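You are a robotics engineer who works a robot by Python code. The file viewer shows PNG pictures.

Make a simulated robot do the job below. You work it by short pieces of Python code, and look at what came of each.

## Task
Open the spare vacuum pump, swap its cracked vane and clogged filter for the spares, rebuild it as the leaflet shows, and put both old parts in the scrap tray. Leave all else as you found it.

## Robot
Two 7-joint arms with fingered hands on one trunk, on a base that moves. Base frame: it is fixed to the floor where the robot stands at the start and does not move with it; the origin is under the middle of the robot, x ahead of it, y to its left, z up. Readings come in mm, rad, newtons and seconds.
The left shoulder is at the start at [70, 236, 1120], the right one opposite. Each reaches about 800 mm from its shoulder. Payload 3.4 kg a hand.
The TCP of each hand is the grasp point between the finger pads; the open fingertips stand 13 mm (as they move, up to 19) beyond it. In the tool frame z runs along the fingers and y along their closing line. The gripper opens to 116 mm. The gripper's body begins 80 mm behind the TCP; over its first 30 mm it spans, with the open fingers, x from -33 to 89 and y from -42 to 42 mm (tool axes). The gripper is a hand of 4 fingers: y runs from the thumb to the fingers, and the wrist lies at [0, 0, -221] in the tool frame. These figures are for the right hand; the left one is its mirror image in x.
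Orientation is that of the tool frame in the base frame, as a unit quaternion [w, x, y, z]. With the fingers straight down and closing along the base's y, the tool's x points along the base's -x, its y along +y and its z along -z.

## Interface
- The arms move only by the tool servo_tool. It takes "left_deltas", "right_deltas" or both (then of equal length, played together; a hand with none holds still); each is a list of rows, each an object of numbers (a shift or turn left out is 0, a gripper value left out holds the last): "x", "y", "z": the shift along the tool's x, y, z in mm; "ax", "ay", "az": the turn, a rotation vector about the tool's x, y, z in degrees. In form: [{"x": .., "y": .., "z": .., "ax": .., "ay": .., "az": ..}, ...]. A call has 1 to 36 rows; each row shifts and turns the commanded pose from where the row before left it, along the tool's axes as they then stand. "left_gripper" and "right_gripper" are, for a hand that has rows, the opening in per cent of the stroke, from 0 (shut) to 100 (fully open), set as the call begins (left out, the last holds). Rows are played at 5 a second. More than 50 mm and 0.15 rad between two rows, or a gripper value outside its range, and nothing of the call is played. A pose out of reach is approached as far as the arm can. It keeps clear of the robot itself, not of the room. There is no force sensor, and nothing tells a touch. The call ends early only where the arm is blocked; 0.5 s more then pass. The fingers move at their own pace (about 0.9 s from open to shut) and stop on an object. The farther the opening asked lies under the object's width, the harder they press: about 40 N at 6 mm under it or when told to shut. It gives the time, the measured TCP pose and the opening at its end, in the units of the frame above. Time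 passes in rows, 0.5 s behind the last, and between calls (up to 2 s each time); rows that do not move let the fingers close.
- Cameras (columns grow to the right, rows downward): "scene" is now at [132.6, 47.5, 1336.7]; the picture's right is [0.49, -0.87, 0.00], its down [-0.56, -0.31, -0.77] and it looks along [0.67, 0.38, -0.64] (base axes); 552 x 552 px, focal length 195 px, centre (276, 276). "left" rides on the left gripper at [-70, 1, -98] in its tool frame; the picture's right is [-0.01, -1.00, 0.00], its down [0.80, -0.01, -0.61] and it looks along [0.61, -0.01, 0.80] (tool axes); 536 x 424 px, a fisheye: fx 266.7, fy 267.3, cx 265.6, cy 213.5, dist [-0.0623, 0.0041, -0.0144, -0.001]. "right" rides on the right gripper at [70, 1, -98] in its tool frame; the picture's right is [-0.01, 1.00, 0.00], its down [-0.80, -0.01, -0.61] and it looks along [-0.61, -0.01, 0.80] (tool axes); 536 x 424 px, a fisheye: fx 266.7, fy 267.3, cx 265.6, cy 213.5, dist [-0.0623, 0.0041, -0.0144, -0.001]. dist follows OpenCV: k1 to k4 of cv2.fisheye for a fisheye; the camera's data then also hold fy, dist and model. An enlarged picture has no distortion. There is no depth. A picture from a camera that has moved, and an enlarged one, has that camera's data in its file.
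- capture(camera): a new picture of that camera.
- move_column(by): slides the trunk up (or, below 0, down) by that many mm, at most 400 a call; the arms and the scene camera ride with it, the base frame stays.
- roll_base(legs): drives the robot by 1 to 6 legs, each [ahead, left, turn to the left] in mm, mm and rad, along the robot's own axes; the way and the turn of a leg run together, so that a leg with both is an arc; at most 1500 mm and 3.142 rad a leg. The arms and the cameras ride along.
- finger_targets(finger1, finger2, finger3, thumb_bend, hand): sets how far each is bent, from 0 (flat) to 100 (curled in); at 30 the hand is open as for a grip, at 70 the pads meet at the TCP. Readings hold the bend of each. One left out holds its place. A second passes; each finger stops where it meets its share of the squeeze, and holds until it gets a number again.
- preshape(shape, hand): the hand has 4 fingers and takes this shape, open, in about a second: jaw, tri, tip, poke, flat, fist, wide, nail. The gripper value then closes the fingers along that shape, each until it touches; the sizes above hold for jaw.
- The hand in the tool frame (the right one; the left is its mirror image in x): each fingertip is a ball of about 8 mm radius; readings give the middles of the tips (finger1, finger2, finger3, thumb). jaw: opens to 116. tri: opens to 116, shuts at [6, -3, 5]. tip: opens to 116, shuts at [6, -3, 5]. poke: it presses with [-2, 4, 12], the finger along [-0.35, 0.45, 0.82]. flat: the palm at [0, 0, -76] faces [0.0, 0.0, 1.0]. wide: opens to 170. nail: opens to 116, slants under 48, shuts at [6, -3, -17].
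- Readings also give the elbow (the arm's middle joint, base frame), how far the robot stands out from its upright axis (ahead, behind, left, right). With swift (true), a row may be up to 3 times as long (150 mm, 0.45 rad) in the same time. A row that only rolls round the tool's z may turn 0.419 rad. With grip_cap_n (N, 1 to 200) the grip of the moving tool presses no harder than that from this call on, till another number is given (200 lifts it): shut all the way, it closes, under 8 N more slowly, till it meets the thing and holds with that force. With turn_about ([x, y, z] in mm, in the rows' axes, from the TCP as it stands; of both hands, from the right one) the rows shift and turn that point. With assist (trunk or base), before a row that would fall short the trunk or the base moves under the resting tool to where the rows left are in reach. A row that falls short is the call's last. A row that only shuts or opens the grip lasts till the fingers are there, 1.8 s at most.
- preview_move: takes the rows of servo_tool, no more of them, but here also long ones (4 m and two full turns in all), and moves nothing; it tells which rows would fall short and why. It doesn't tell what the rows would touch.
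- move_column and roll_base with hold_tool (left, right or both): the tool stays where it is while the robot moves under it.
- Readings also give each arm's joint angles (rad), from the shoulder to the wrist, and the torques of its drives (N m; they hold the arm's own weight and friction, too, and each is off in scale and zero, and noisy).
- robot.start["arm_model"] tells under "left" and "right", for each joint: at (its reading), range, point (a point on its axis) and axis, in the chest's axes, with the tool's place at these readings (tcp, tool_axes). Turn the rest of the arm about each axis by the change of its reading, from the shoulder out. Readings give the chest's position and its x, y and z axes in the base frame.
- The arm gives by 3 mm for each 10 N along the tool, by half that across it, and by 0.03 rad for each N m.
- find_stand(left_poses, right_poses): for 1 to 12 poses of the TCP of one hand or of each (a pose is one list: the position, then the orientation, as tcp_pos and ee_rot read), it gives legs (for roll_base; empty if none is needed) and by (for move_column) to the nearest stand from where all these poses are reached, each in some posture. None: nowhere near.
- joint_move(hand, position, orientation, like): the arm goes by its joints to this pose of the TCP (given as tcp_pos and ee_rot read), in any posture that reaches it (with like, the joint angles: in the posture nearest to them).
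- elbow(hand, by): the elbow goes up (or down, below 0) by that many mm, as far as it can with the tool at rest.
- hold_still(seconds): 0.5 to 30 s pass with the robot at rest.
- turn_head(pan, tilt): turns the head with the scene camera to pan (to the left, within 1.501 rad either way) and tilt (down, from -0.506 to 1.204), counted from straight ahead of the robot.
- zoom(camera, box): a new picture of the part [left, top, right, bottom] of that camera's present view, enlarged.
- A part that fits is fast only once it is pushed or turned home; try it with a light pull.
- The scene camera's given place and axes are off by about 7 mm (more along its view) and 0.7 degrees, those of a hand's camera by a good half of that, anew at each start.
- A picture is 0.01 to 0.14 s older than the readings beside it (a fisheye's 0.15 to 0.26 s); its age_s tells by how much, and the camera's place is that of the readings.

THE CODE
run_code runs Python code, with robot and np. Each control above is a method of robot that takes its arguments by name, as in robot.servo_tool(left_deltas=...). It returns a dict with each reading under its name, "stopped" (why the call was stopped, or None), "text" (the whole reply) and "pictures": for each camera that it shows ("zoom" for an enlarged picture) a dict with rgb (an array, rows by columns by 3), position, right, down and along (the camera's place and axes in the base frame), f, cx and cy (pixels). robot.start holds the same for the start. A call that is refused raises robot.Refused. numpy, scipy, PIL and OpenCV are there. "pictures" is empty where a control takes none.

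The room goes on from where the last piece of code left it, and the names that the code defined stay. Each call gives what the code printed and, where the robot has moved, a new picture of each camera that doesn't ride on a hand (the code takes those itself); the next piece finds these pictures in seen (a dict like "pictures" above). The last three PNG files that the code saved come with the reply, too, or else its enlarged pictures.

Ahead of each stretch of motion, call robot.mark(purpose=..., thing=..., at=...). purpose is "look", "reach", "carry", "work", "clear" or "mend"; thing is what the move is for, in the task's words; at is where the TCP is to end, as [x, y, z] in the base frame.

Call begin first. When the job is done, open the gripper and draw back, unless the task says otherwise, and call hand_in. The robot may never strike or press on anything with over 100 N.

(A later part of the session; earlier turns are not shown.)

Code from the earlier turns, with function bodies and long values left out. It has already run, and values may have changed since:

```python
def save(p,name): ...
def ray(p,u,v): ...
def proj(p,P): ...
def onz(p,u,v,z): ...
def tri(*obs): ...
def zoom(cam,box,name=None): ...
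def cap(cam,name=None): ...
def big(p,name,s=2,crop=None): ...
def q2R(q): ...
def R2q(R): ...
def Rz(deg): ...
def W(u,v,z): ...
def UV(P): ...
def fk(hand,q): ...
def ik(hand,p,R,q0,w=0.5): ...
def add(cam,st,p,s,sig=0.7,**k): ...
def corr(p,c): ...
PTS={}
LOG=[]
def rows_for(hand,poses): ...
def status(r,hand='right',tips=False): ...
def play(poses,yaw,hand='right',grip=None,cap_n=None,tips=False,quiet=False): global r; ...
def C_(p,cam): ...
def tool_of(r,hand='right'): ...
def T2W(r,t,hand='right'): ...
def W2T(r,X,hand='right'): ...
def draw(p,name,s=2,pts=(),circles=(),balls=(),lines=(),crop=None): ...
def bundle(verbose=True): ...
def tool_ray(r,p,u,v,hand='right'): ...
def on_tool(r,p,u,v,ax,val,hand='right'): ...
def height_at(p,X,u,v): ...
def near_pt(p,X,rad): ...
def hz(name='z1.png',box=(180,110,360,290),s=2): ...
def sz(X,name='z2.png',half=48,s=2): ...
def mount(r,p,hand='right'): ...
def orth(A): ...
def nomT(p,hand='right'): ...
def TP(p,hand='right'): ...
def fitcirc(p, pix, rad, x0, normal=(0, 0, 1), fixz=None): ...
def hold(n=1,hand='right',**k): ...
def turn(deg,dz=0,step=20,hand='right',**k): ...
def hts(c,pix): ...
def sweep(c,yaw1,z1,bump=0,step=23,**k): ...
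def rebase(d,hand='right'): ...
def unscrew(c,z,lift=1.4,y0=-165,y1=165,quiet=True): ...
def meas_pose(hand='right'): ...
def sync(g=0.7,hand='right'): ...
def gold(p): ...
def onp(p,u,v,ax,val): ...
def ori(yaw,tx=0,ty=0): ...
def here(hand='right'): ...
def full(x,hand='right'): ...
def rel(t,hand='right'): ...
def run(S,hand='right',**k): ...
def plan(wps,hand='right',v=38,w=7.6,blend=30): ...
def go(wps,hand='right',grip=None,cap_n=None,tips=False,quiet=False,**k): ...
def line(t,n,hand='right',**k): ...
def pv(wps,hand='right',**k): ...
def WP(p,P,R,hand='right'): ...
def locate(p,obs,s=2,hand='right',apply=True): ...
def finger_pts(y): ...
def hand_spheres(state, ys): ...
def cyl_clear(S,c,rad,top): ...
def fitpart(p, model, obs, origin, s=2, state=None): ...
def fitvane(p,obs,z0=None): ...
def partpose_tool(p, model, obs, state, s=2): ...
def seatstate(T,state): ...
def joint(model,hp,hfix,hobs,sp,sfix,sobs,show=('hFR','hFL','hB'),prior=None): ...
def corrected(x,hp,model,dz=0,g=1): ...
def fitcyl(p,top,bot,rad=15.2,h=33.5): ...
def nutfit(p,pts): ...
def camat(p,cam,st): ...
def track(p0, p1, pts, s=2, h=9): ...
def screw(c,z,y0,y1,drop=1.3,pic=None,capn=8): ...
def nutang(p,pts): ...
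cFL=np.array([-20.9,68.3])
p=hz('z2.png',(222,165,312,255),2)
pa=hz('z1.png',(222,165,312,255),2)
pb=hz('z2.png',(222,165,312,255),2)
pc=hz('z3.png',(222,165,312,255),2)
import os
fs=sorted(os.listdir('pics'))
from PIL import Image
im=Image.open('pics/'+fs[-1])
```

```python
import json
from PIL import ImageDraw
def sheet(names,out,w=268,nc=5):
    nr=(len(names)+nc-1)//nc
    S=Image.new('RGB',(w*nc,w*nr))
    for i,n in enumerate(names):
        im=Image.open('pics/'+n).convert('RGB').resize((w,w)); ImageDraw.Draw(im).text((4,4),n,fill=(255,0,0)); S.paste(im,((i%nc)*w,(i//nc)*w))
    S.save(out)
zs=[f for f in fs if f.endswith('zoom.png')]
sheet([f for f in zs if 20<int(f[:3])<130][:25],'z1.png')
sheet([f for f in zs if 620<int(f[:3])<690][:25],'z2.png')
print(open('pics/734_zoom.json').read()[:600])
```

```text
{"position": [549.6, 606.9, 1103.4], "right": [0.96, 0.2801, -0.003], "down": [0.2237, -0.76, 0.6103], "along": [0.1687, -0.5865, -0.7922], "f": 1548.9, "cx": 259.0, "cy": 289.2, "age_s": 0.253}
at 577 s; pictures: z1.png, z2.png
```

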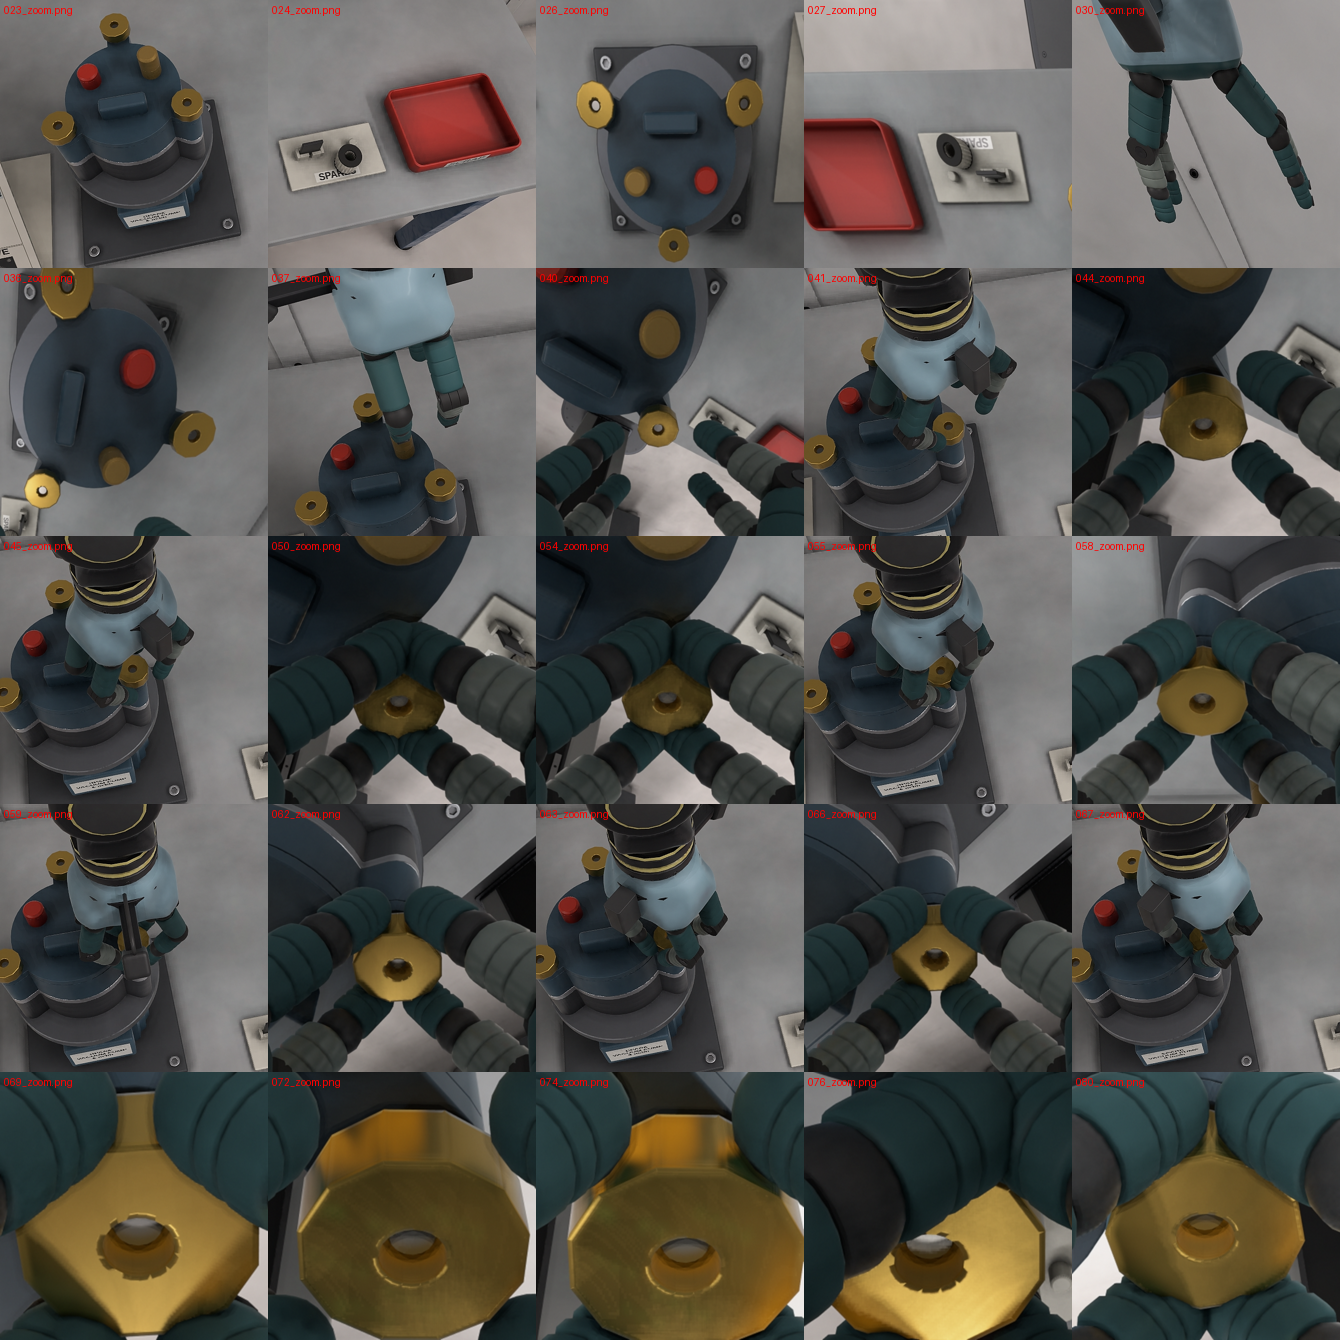

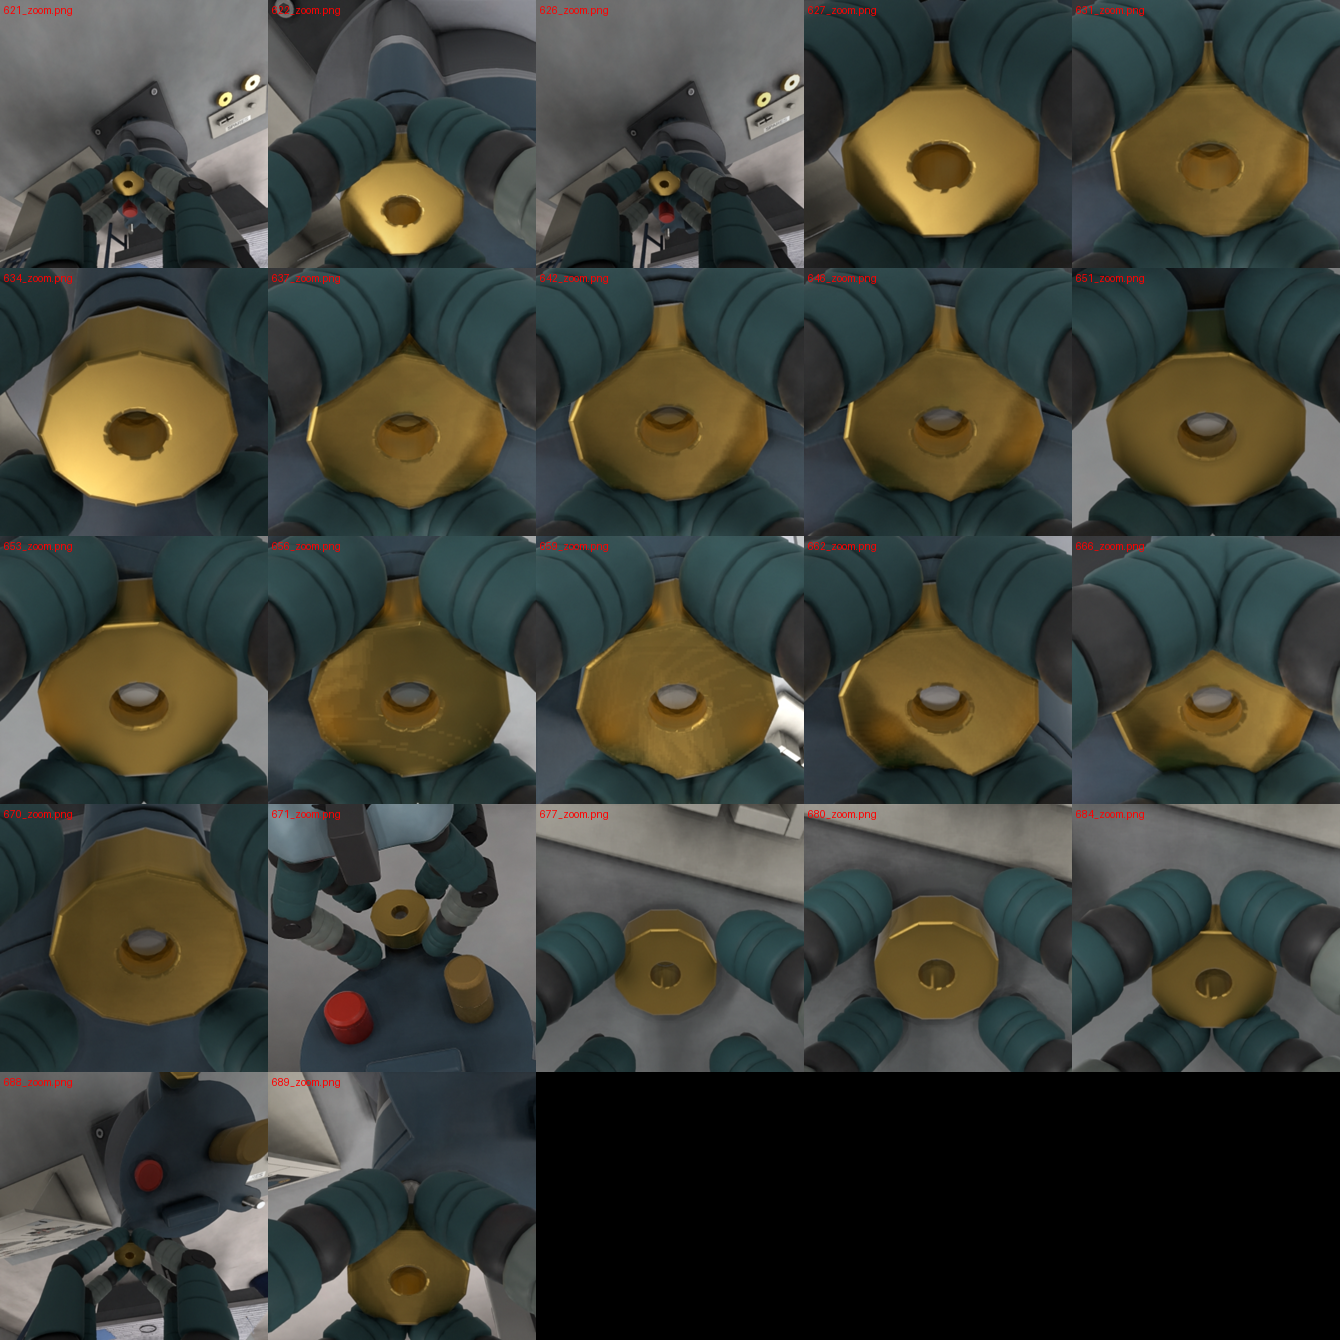

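```python
def crop(n,c,h,s=440):
    im=Image.open('pics/'+n).convert('RGB'); print(n,im.size,json.load(open('pics/'+n[:-3]+'json'))['f'])
    return im.transform((s,s),Image.EXTENT,(c[0]-h,c[1]-h,c[0]+h,c[1]+h),Image.BICUBIC)
L=[crop('044_zoom.png',(262,316),37),crop('050_zoom.png',(262,334),37),crop('670_zoom.png',(296,302),74),crop('662_zoom.png',(272,340),74),crop('730_zoom.png',(262,345),74),crop('734_zoom.png',(279,352),74)]
S=Image.new('RGB',(1320,880))
for i,im in enumerate(L): S.paste(im,((i%3)*440,(i//3)*440))
S.save('z1.png')
```

```text
044_zoom.png (536, 536) 708.0
050_zoom.png (536, 536) 708.0
670_zoom.png (536, 536) 1548.9
662_zoom.png (536, 536) 1548.9
730_zoom.png (536, 536) 1548.9
734_zoom.png (536, 536) 1548.9
at 577 s; pictures: z1.png
```

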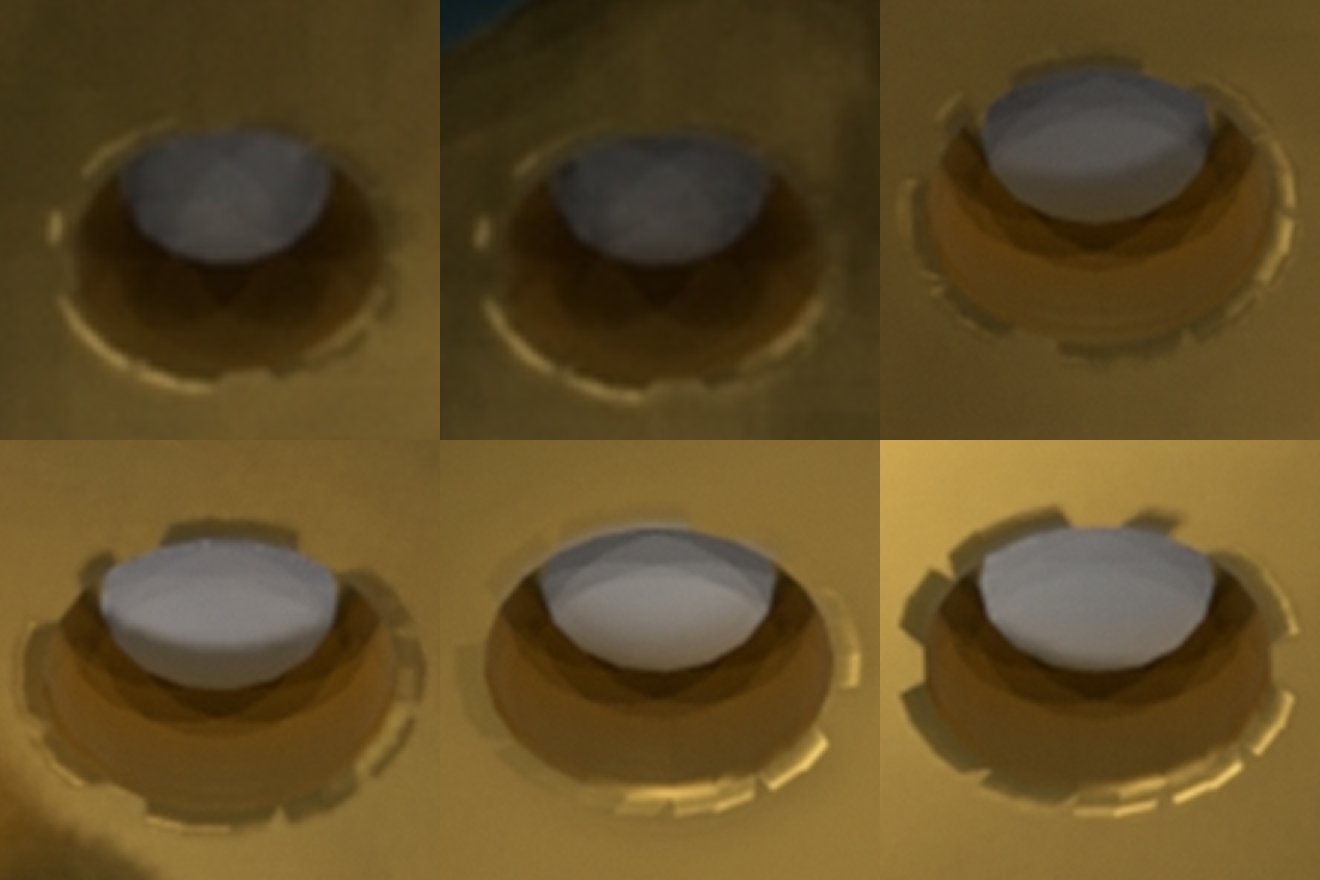

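```python
sweep(cFL,-132,1007.5,tips=True)
pd_=hz('z3.png',(222,165,312,255),2)
```

```text
t 578.4 right cmd [ -20.9   68.3 1007.5] yaw -132.0 meas-cmd [ 0.8 -0.2 -3.4] rot [0.0, 0.0, 0.8] w 1.0 stop None
   q [1.908, -0.157, -2.009, 1.529, 1.958, -1.121, 2.241] tq [12.59, 1.02, 7.59, -2.32, 0.66, 0.6, 0.41]
   tips [[18.9, 1.2, 2.4], [-19.4, 8.1, 4.0], [-18.4, -3.4, 0.6], [18.8, -6.3, 2.6]] [74.0, 70.0, 73.0, 73.0]
at 578 s; pictures: scene, z3.png
```

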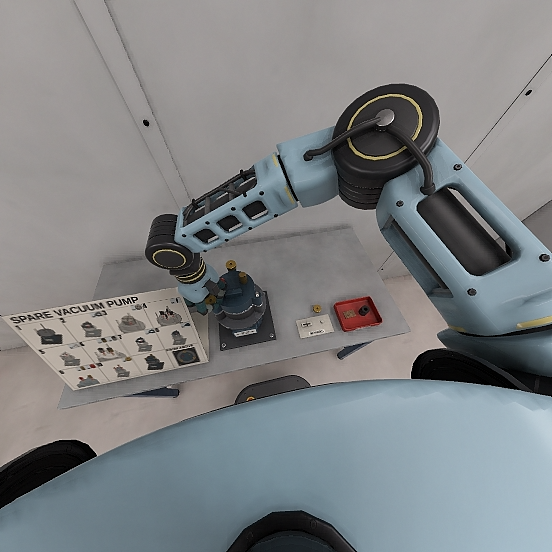

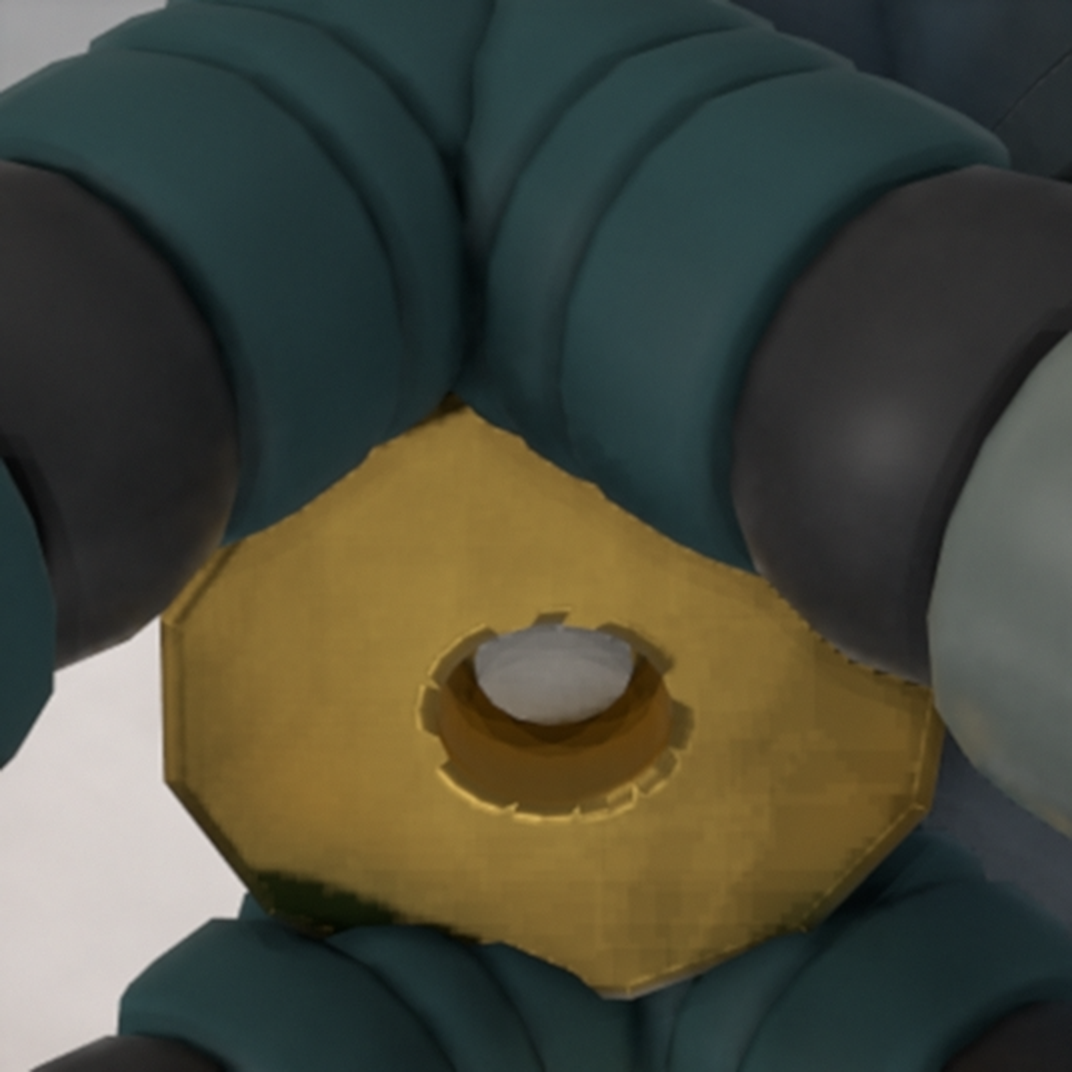

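```python
print(nutang(pd_,[(161,617),(164,780),(630,997),(928,808)]))
line((cFL[0],cFL[1],1011.5,-132),1,tips=True)
pe=hz('z1.png',(222,165,312,255),2)
robot.mark(purpose='clear',thing='front-left nut',at=W(cFL[0],cFL[1],1011.5).tolist())
hold(4,grip=17,tips=True)
pf=hz('z2.png',(222,165,312,255),2)
```

```text
(array([-0.2,  0. , -5.1]), np.float64(-11.198003550523785))
t 579.1 right cmd [ -20.9   68.3 1011.5] yaw -132.0 meas-cmd [ 1.  -0.4 -7. ] rot [-0.14, 0.08, 0.8] w 0.8 stop None
   q [1.908, -0.155, -2.007, 1.532, 1.958, -1.122, 2.239] tq [15.56, 4.87, 10.46, -5.03, 0.11, 0.5, 0.37]
   tips [[18.9, 1.2, 2.4], [-19.4, 8.1, 4.0], [-18.8, -4.6, 2.1], [18.8, -6.3, 2.6]] [74.0, 70.0, 73.0, 72.0]
t 580.7 right cmd [ -20.9   68.3 1011.5] yaw -132.0 meas-cmd [ 0.1 -0.4 -2.9] rot [0.0, 0.0, -0.03] w 19.2 stop None
   q [1.915, -0.152, -1.998, 1.527, 1.967, -1.133, 2.244] tq [10.87, 2.19, 5.42, -2.65, -0.1, 0.18, -0.09]
   tips [[18.8, 18.0, 5.0], [-19.4, 18.1, 5.0], [-19.7, -18.0, 4.5], [18.3, -18.3, 5.6]] [63.0, 63.0, 63.0, 64.0]
at 581 s; pictures: scene, z1.png, z2.png
```

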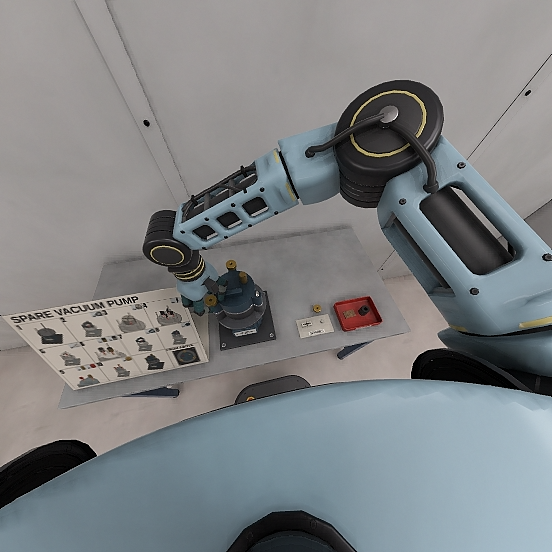

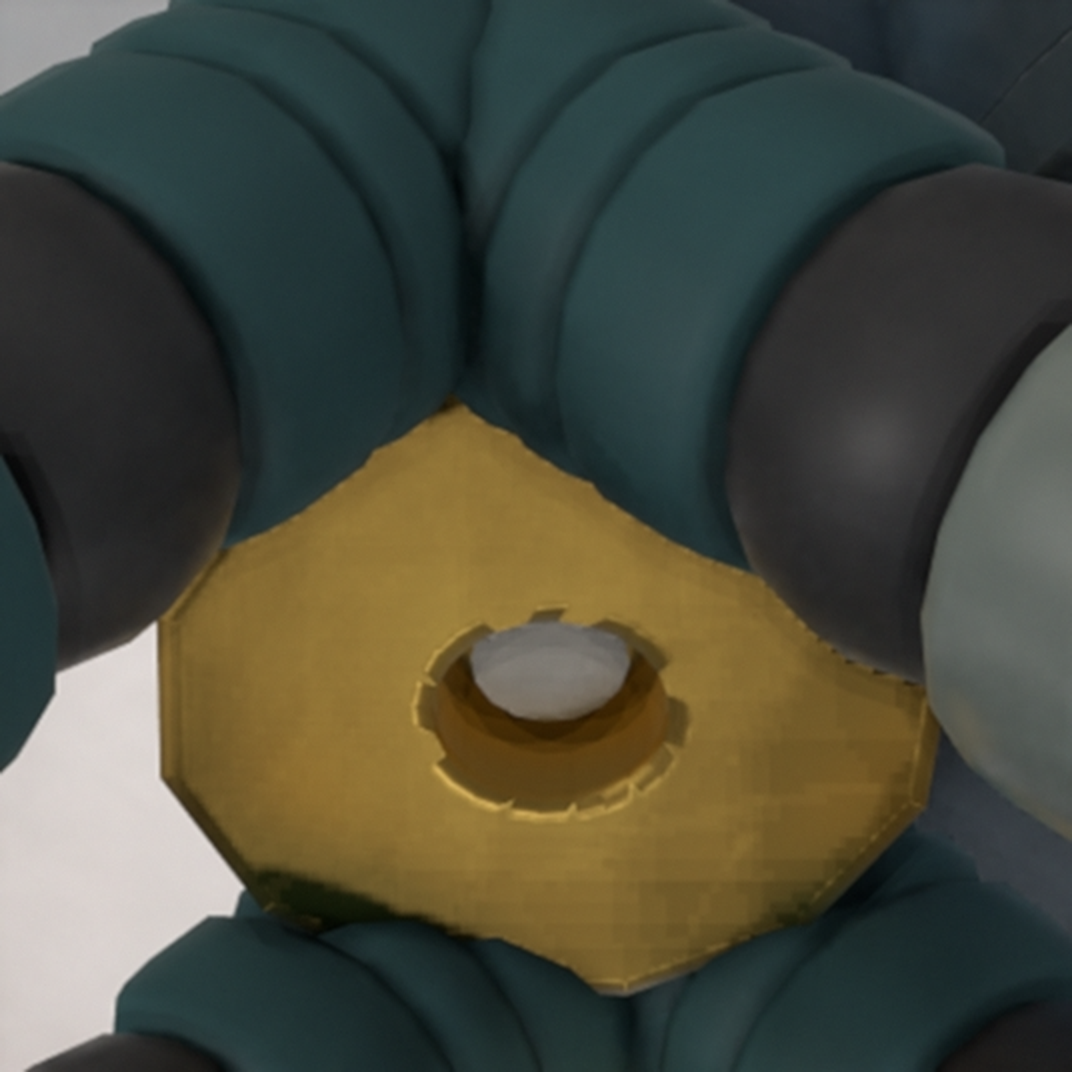

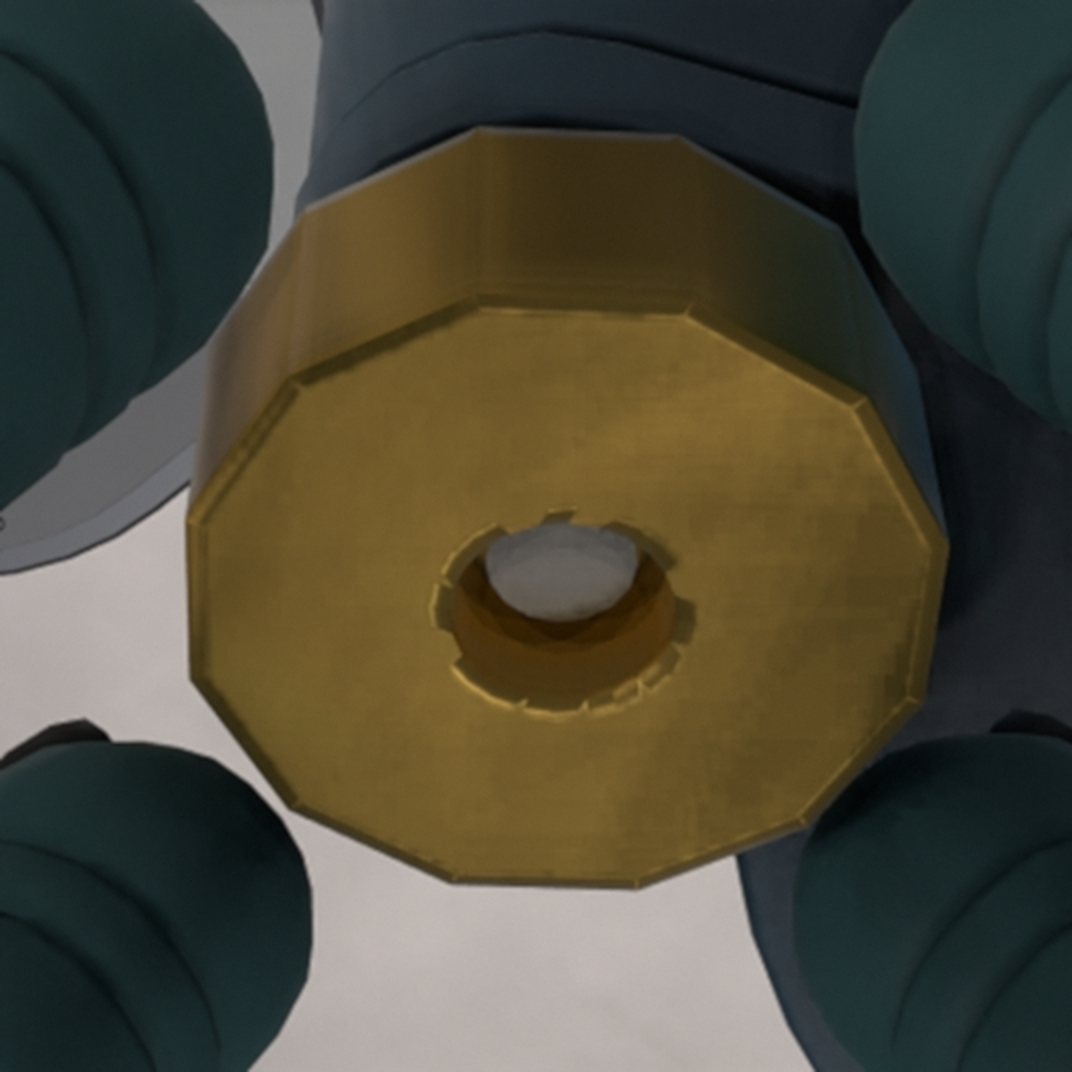

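```python
print(nutang(pf,[(478,296),(694,306),(866,398),(950,545),(922,703),(808,824),(638,889),(452,884),(292,810),(189,677),(186,521),(289,378)]))
print(nutang(p,[(170,744),(928,812),(259,880)]))
print({k:np.round(UV(v),1).tolist() for k,v in PTS.items()})
for i,(h,P,y,rr) in enumerate(LOG):
    if 218<i<231 or 189<i<199: print(i,rr['time'],np.round(UV(P),1),round(y),rr['right_grip_width'],rr['right_joint angles'])
q=sz(W(-9.3,-268.8,760),'z1.png',half=46)
```

```text
(array([-0.4,  0.5,  1.4]), np.float64(-11.701001055754043))
(array([ 0.5,  0.5, -4.8]), np.float64(-7.227728843110897))
{'bBL': [97.8, 92.8, 756.9], 'bBR': [96.7, -78.0, 756.9], 'bFL': [-72.6, 93.9, 756.9], 'bFR': [-73.8, -76.5, 756.9], 'brass': [28.7, -22.1, 1024.2], 'cBL': [-35.1, -177.2, 745.5], 'cBR': [-36.3, -306.3, 745.4], 'cFL': [-103.6, -177.0, 745.4], 'cFR': [-104.6, -305.6, 745.4], 'fil': [-84.6, -256.0, 779.7], 'nB': [80.8, 7.5, 1008.6], 'nFL': [-22.3, 67.9, 1008.6], 'nFR': [-23.1, -51.5, 1008.6], 'red': [29.0, 37.7, 1009.8], 'peg': [-61.8, -271.9, 756.4], 'vLB': [-59.4, -198.6, 790.9], 'vLF': [-62.7, -198.6, 791.1], 'vRB': [-59.9, -224.8, 790.9], 'vRF': [-63.1, -224.9, 790.7], 'sB': [81.0, 7.5, 1003.7], 'sFL': [-22.3, 67.9, 1003.8], 'sFR': [-23.2, -51.6, 1003.9], 'fb': [-0.0, 33.3, 976.7], 'fy': [-0.7, -16.9, 977.2], 'knob': [29.5, 7.9, 966.5], 'pin': [0.1, 33.1, 964.1], 'slotF': [6.5, 8.1, 937.5], 'vin': [-8.9, 8.3, 937.3], 'boreF': [-35.8, 8.4, 937.5], 'lfT': [36.8, 148.3, 1004.8], 'lfB': [-114.3, 149.9, 745.4], 'pFL': [-86.5, 107.2, 750.7], 'pFR': [-87.7, -90.7, 747.7], 'tFR': [-8.9, -269.6, 759.0], 'stL': [-25.2, 51.2, 935.1], 'stR': [-25.4, -34.5, 934.1], 'plR': [-26.3, -34.3, 942.7], 'plL': [-25.5, 51.3, 942.9], 'kn2': [28.9, 8.2, 966.5], 'vbrass': [28.3, -22.5, 1025.0], 'vred': [29.3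, 37.7, 1009.4], 'vbl': [67.1, 19.1, 990.5], 'vbr': [66.9, -3.9, 990.5], 'vR': [-27.1, -34.2, 990.5], 'vL': [-26.2, 50.9, 990.5]}
190 444.9 [ -15.     8.5 1040. ] 90 25.4 [1.703, 0.168, -1.714, 1.813, 1.576, -1.428, -1.497]
191 448.3 [  -8.5 -161.   786. ] 90 20.9 [1.236, 0.555, -2.028, 1.703, 1.138, -1.011, -1.798]
192 449.6 [  -9.1 -159.9  758. ] 90 20.9 [1.178, 0.513, -2.037, 1.614, 1.117, -0.965, -1.812]
193 451.6 [  -9.1 -159.9  756.5] 90 4.1 [1.173, 0.511, -2.039, 1.607, 1.112, -0.96, -1.812]
194 452.9 [  -9.1 -159.9  780.5] 90 4.6 [1.215, 0.548, -2.023, 1.686, 1.124, -1.004, -1.798]
195 456.4 [  80.1    7.8 1040. ] 148 2.3 [1.651, 0.077, -1.7, 1.33, 1.679, -1.473, -2.915]
196 457.5 [  80.1    7.8 1026. ] 148 4.1 [1.627, 0.075, -1.714, 1.33, 1.658, -1.452, -2.911]
197 458.8 [  80.4    8.7 1021.5] 148 3.5 [1.614, 0.07, -1.719, 1.323, 1.649, -1.443, -2.913]
198 460.7 [  80.4    8.6 1012.5] 148 3.4 [1.599, 0.063, -1.726, 1.311, 1.637, -1.431, -2.915]
219 509.2 [  80.7    7.7 1009.5] -180 0.0 [1.738, 0.031, -1.911, 1.323, 1.82, -1.292, 2.801]
220 511.0 [  80.7    7.7 1009.5] -180 19.3 [1.742, 0.033, -1.908, 1.323, 1.822, -1.295, 2.798]
221 511.9 [  80.7    7.7 1030. ] -180 19.2 [1.775, 0.04, -1.894, 1.337, 1.847, -1.316, 2.798]
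222 518.2 [ -10. -213.  784.] 15 19.2 [1.353, 0.661, -2.185, 1.765, 1.182, -0.895, -0.539]
223 519.5 [  -8.  -213.6  758.6] 15 19.7 [1.293, 0.616, -2.18, 1.67, 1.183, -0.857, -0.565]
224 521.1 [  -8.5 -214.1  757.1] 15 5.4 [1.288, 0.62, -2.183, 1.672, 1.168, -0.85, -0.555]
225 522.5 [  -8.5 -214.1  781.1] 15 5.3 [1.34, 0.663, -2.169, 1.752, 1.18, -0.897, -0.55]
226 527.2 [ -22.3   70.5 1040. ] 163 5.2 [1.742, -0.079, -1.752, 1.529, 1.756, -1.386, -2.847]
227 528.2 [ -22.3   70.5 1026. ] 163 5.2 [1.717, -0.082, -1.773, 1.529, 1.731, -1.365, -2.841]
228 529.3 [ -19.6   68.7 1023.8] 163 5.2 [1.712, -0.073, -1.777, 1.524, 1.726, -1.363, -2.854]
229 531.0 [ -20.    68.9 1013.8] 163 5.2 [1.691, -0.079, -1.792, 1.518, 1.71, -1.349, -2.852]
230 531.5 [ -20.5   68.6 1013.1] 163 2.9 [1.691, -0.079, -1.792, 1.518, 1.709, -1.347, -2.852]
at 581 s; pictures: z1.png
```

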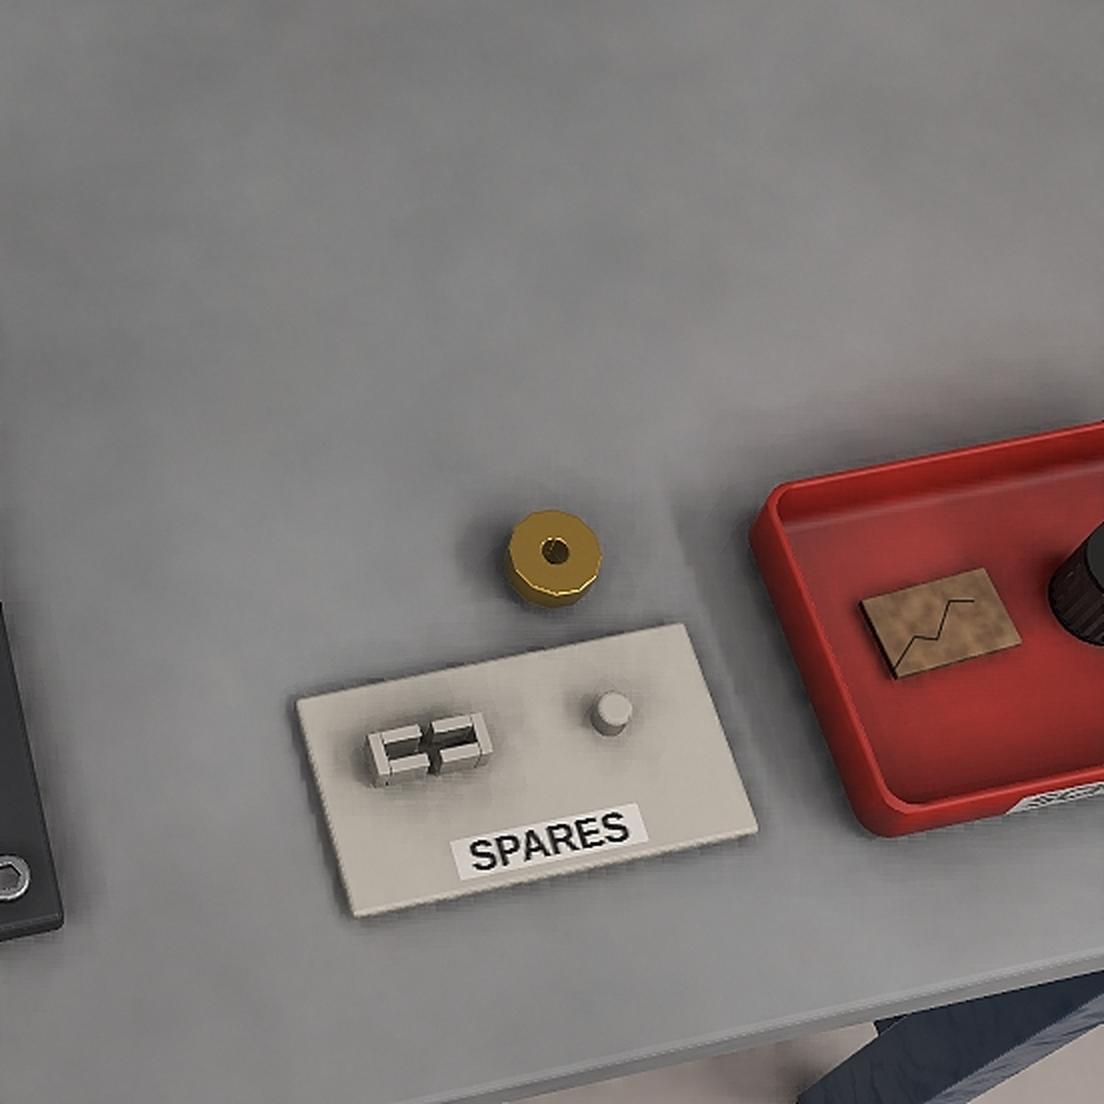

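```python
sheet([f for f in zs if 80<int(f[:3])<260][:30],'z1.png',w=224,nc=6)
sheet([f for f in zs if 80<int(f[:3])<260][30:60],'z2.png',w=224,nc=6)
```

```text
at 581 s; pictures: z1.png, z2.png
```

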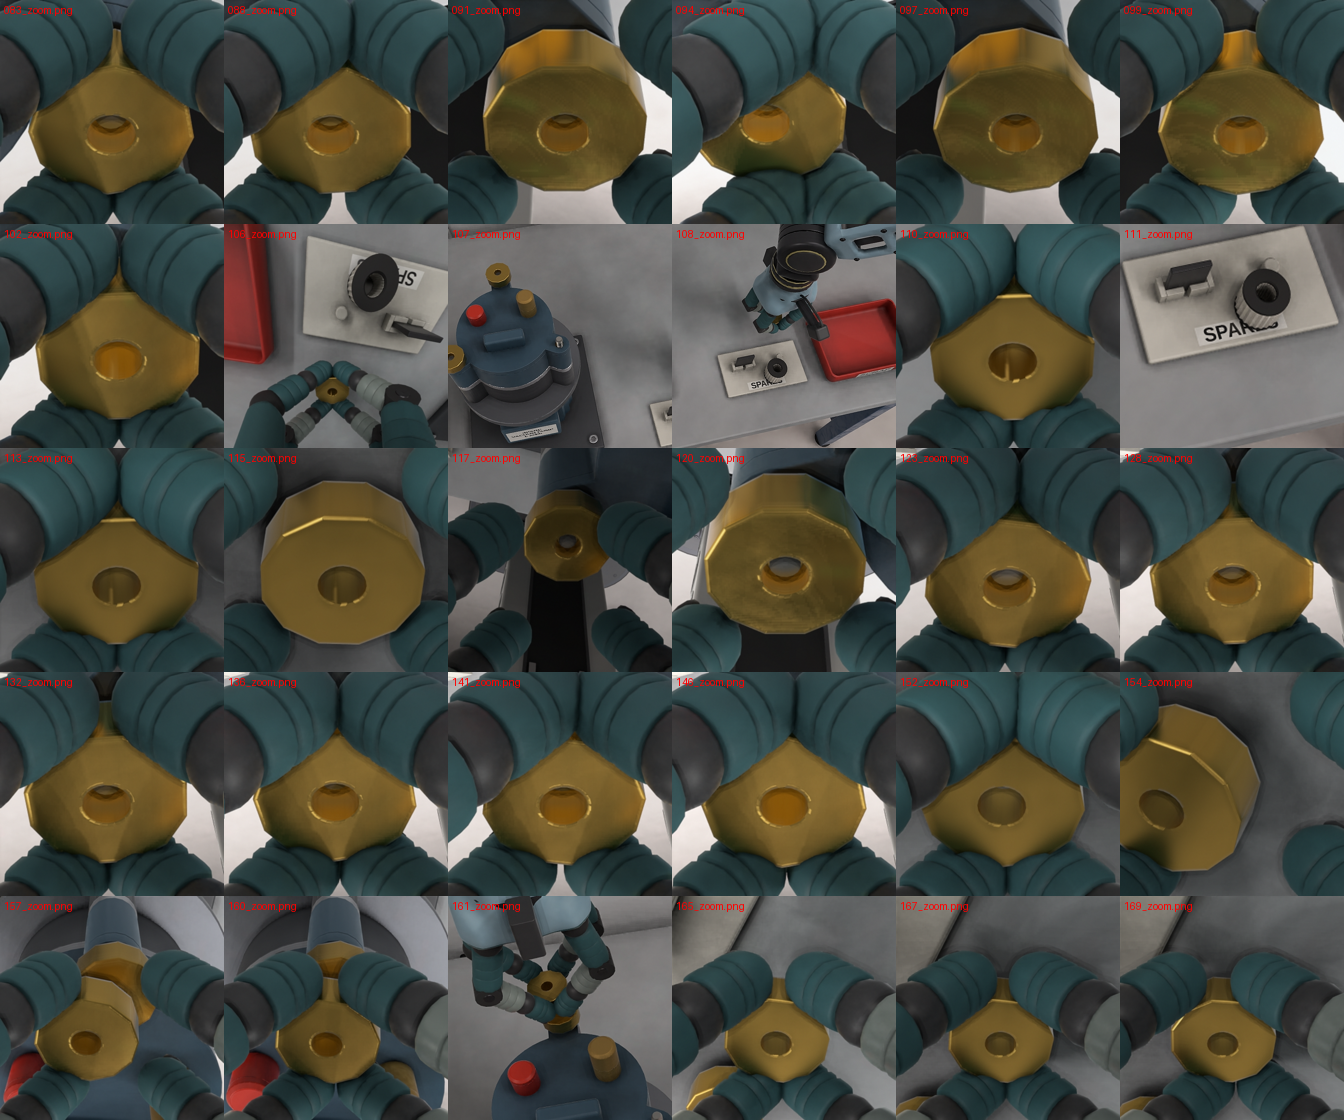

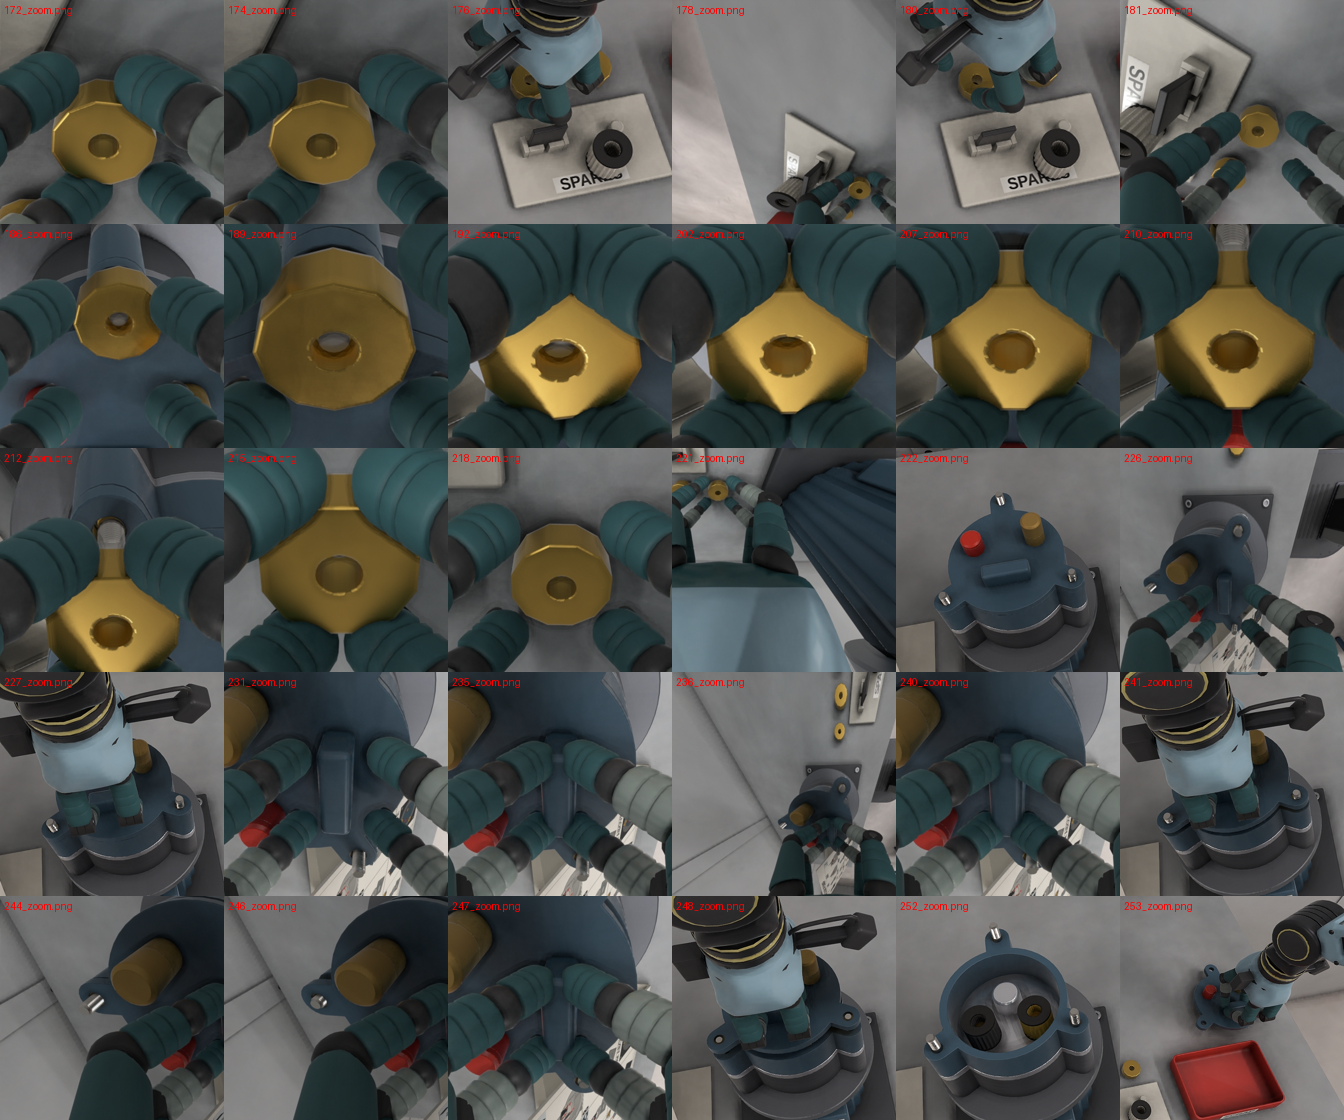

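```python
for n,o in (('120_zoom.png','z1.png'),('189_zoom.png','z2.png'),('670_zoom.png','z3.png')):
    Image.open('pics/'+n).resize((1072,1072),Image.LANCZOS).save(o)
```

```text
at 581 s; pictures: z1.png, z2.png, z3.png
```

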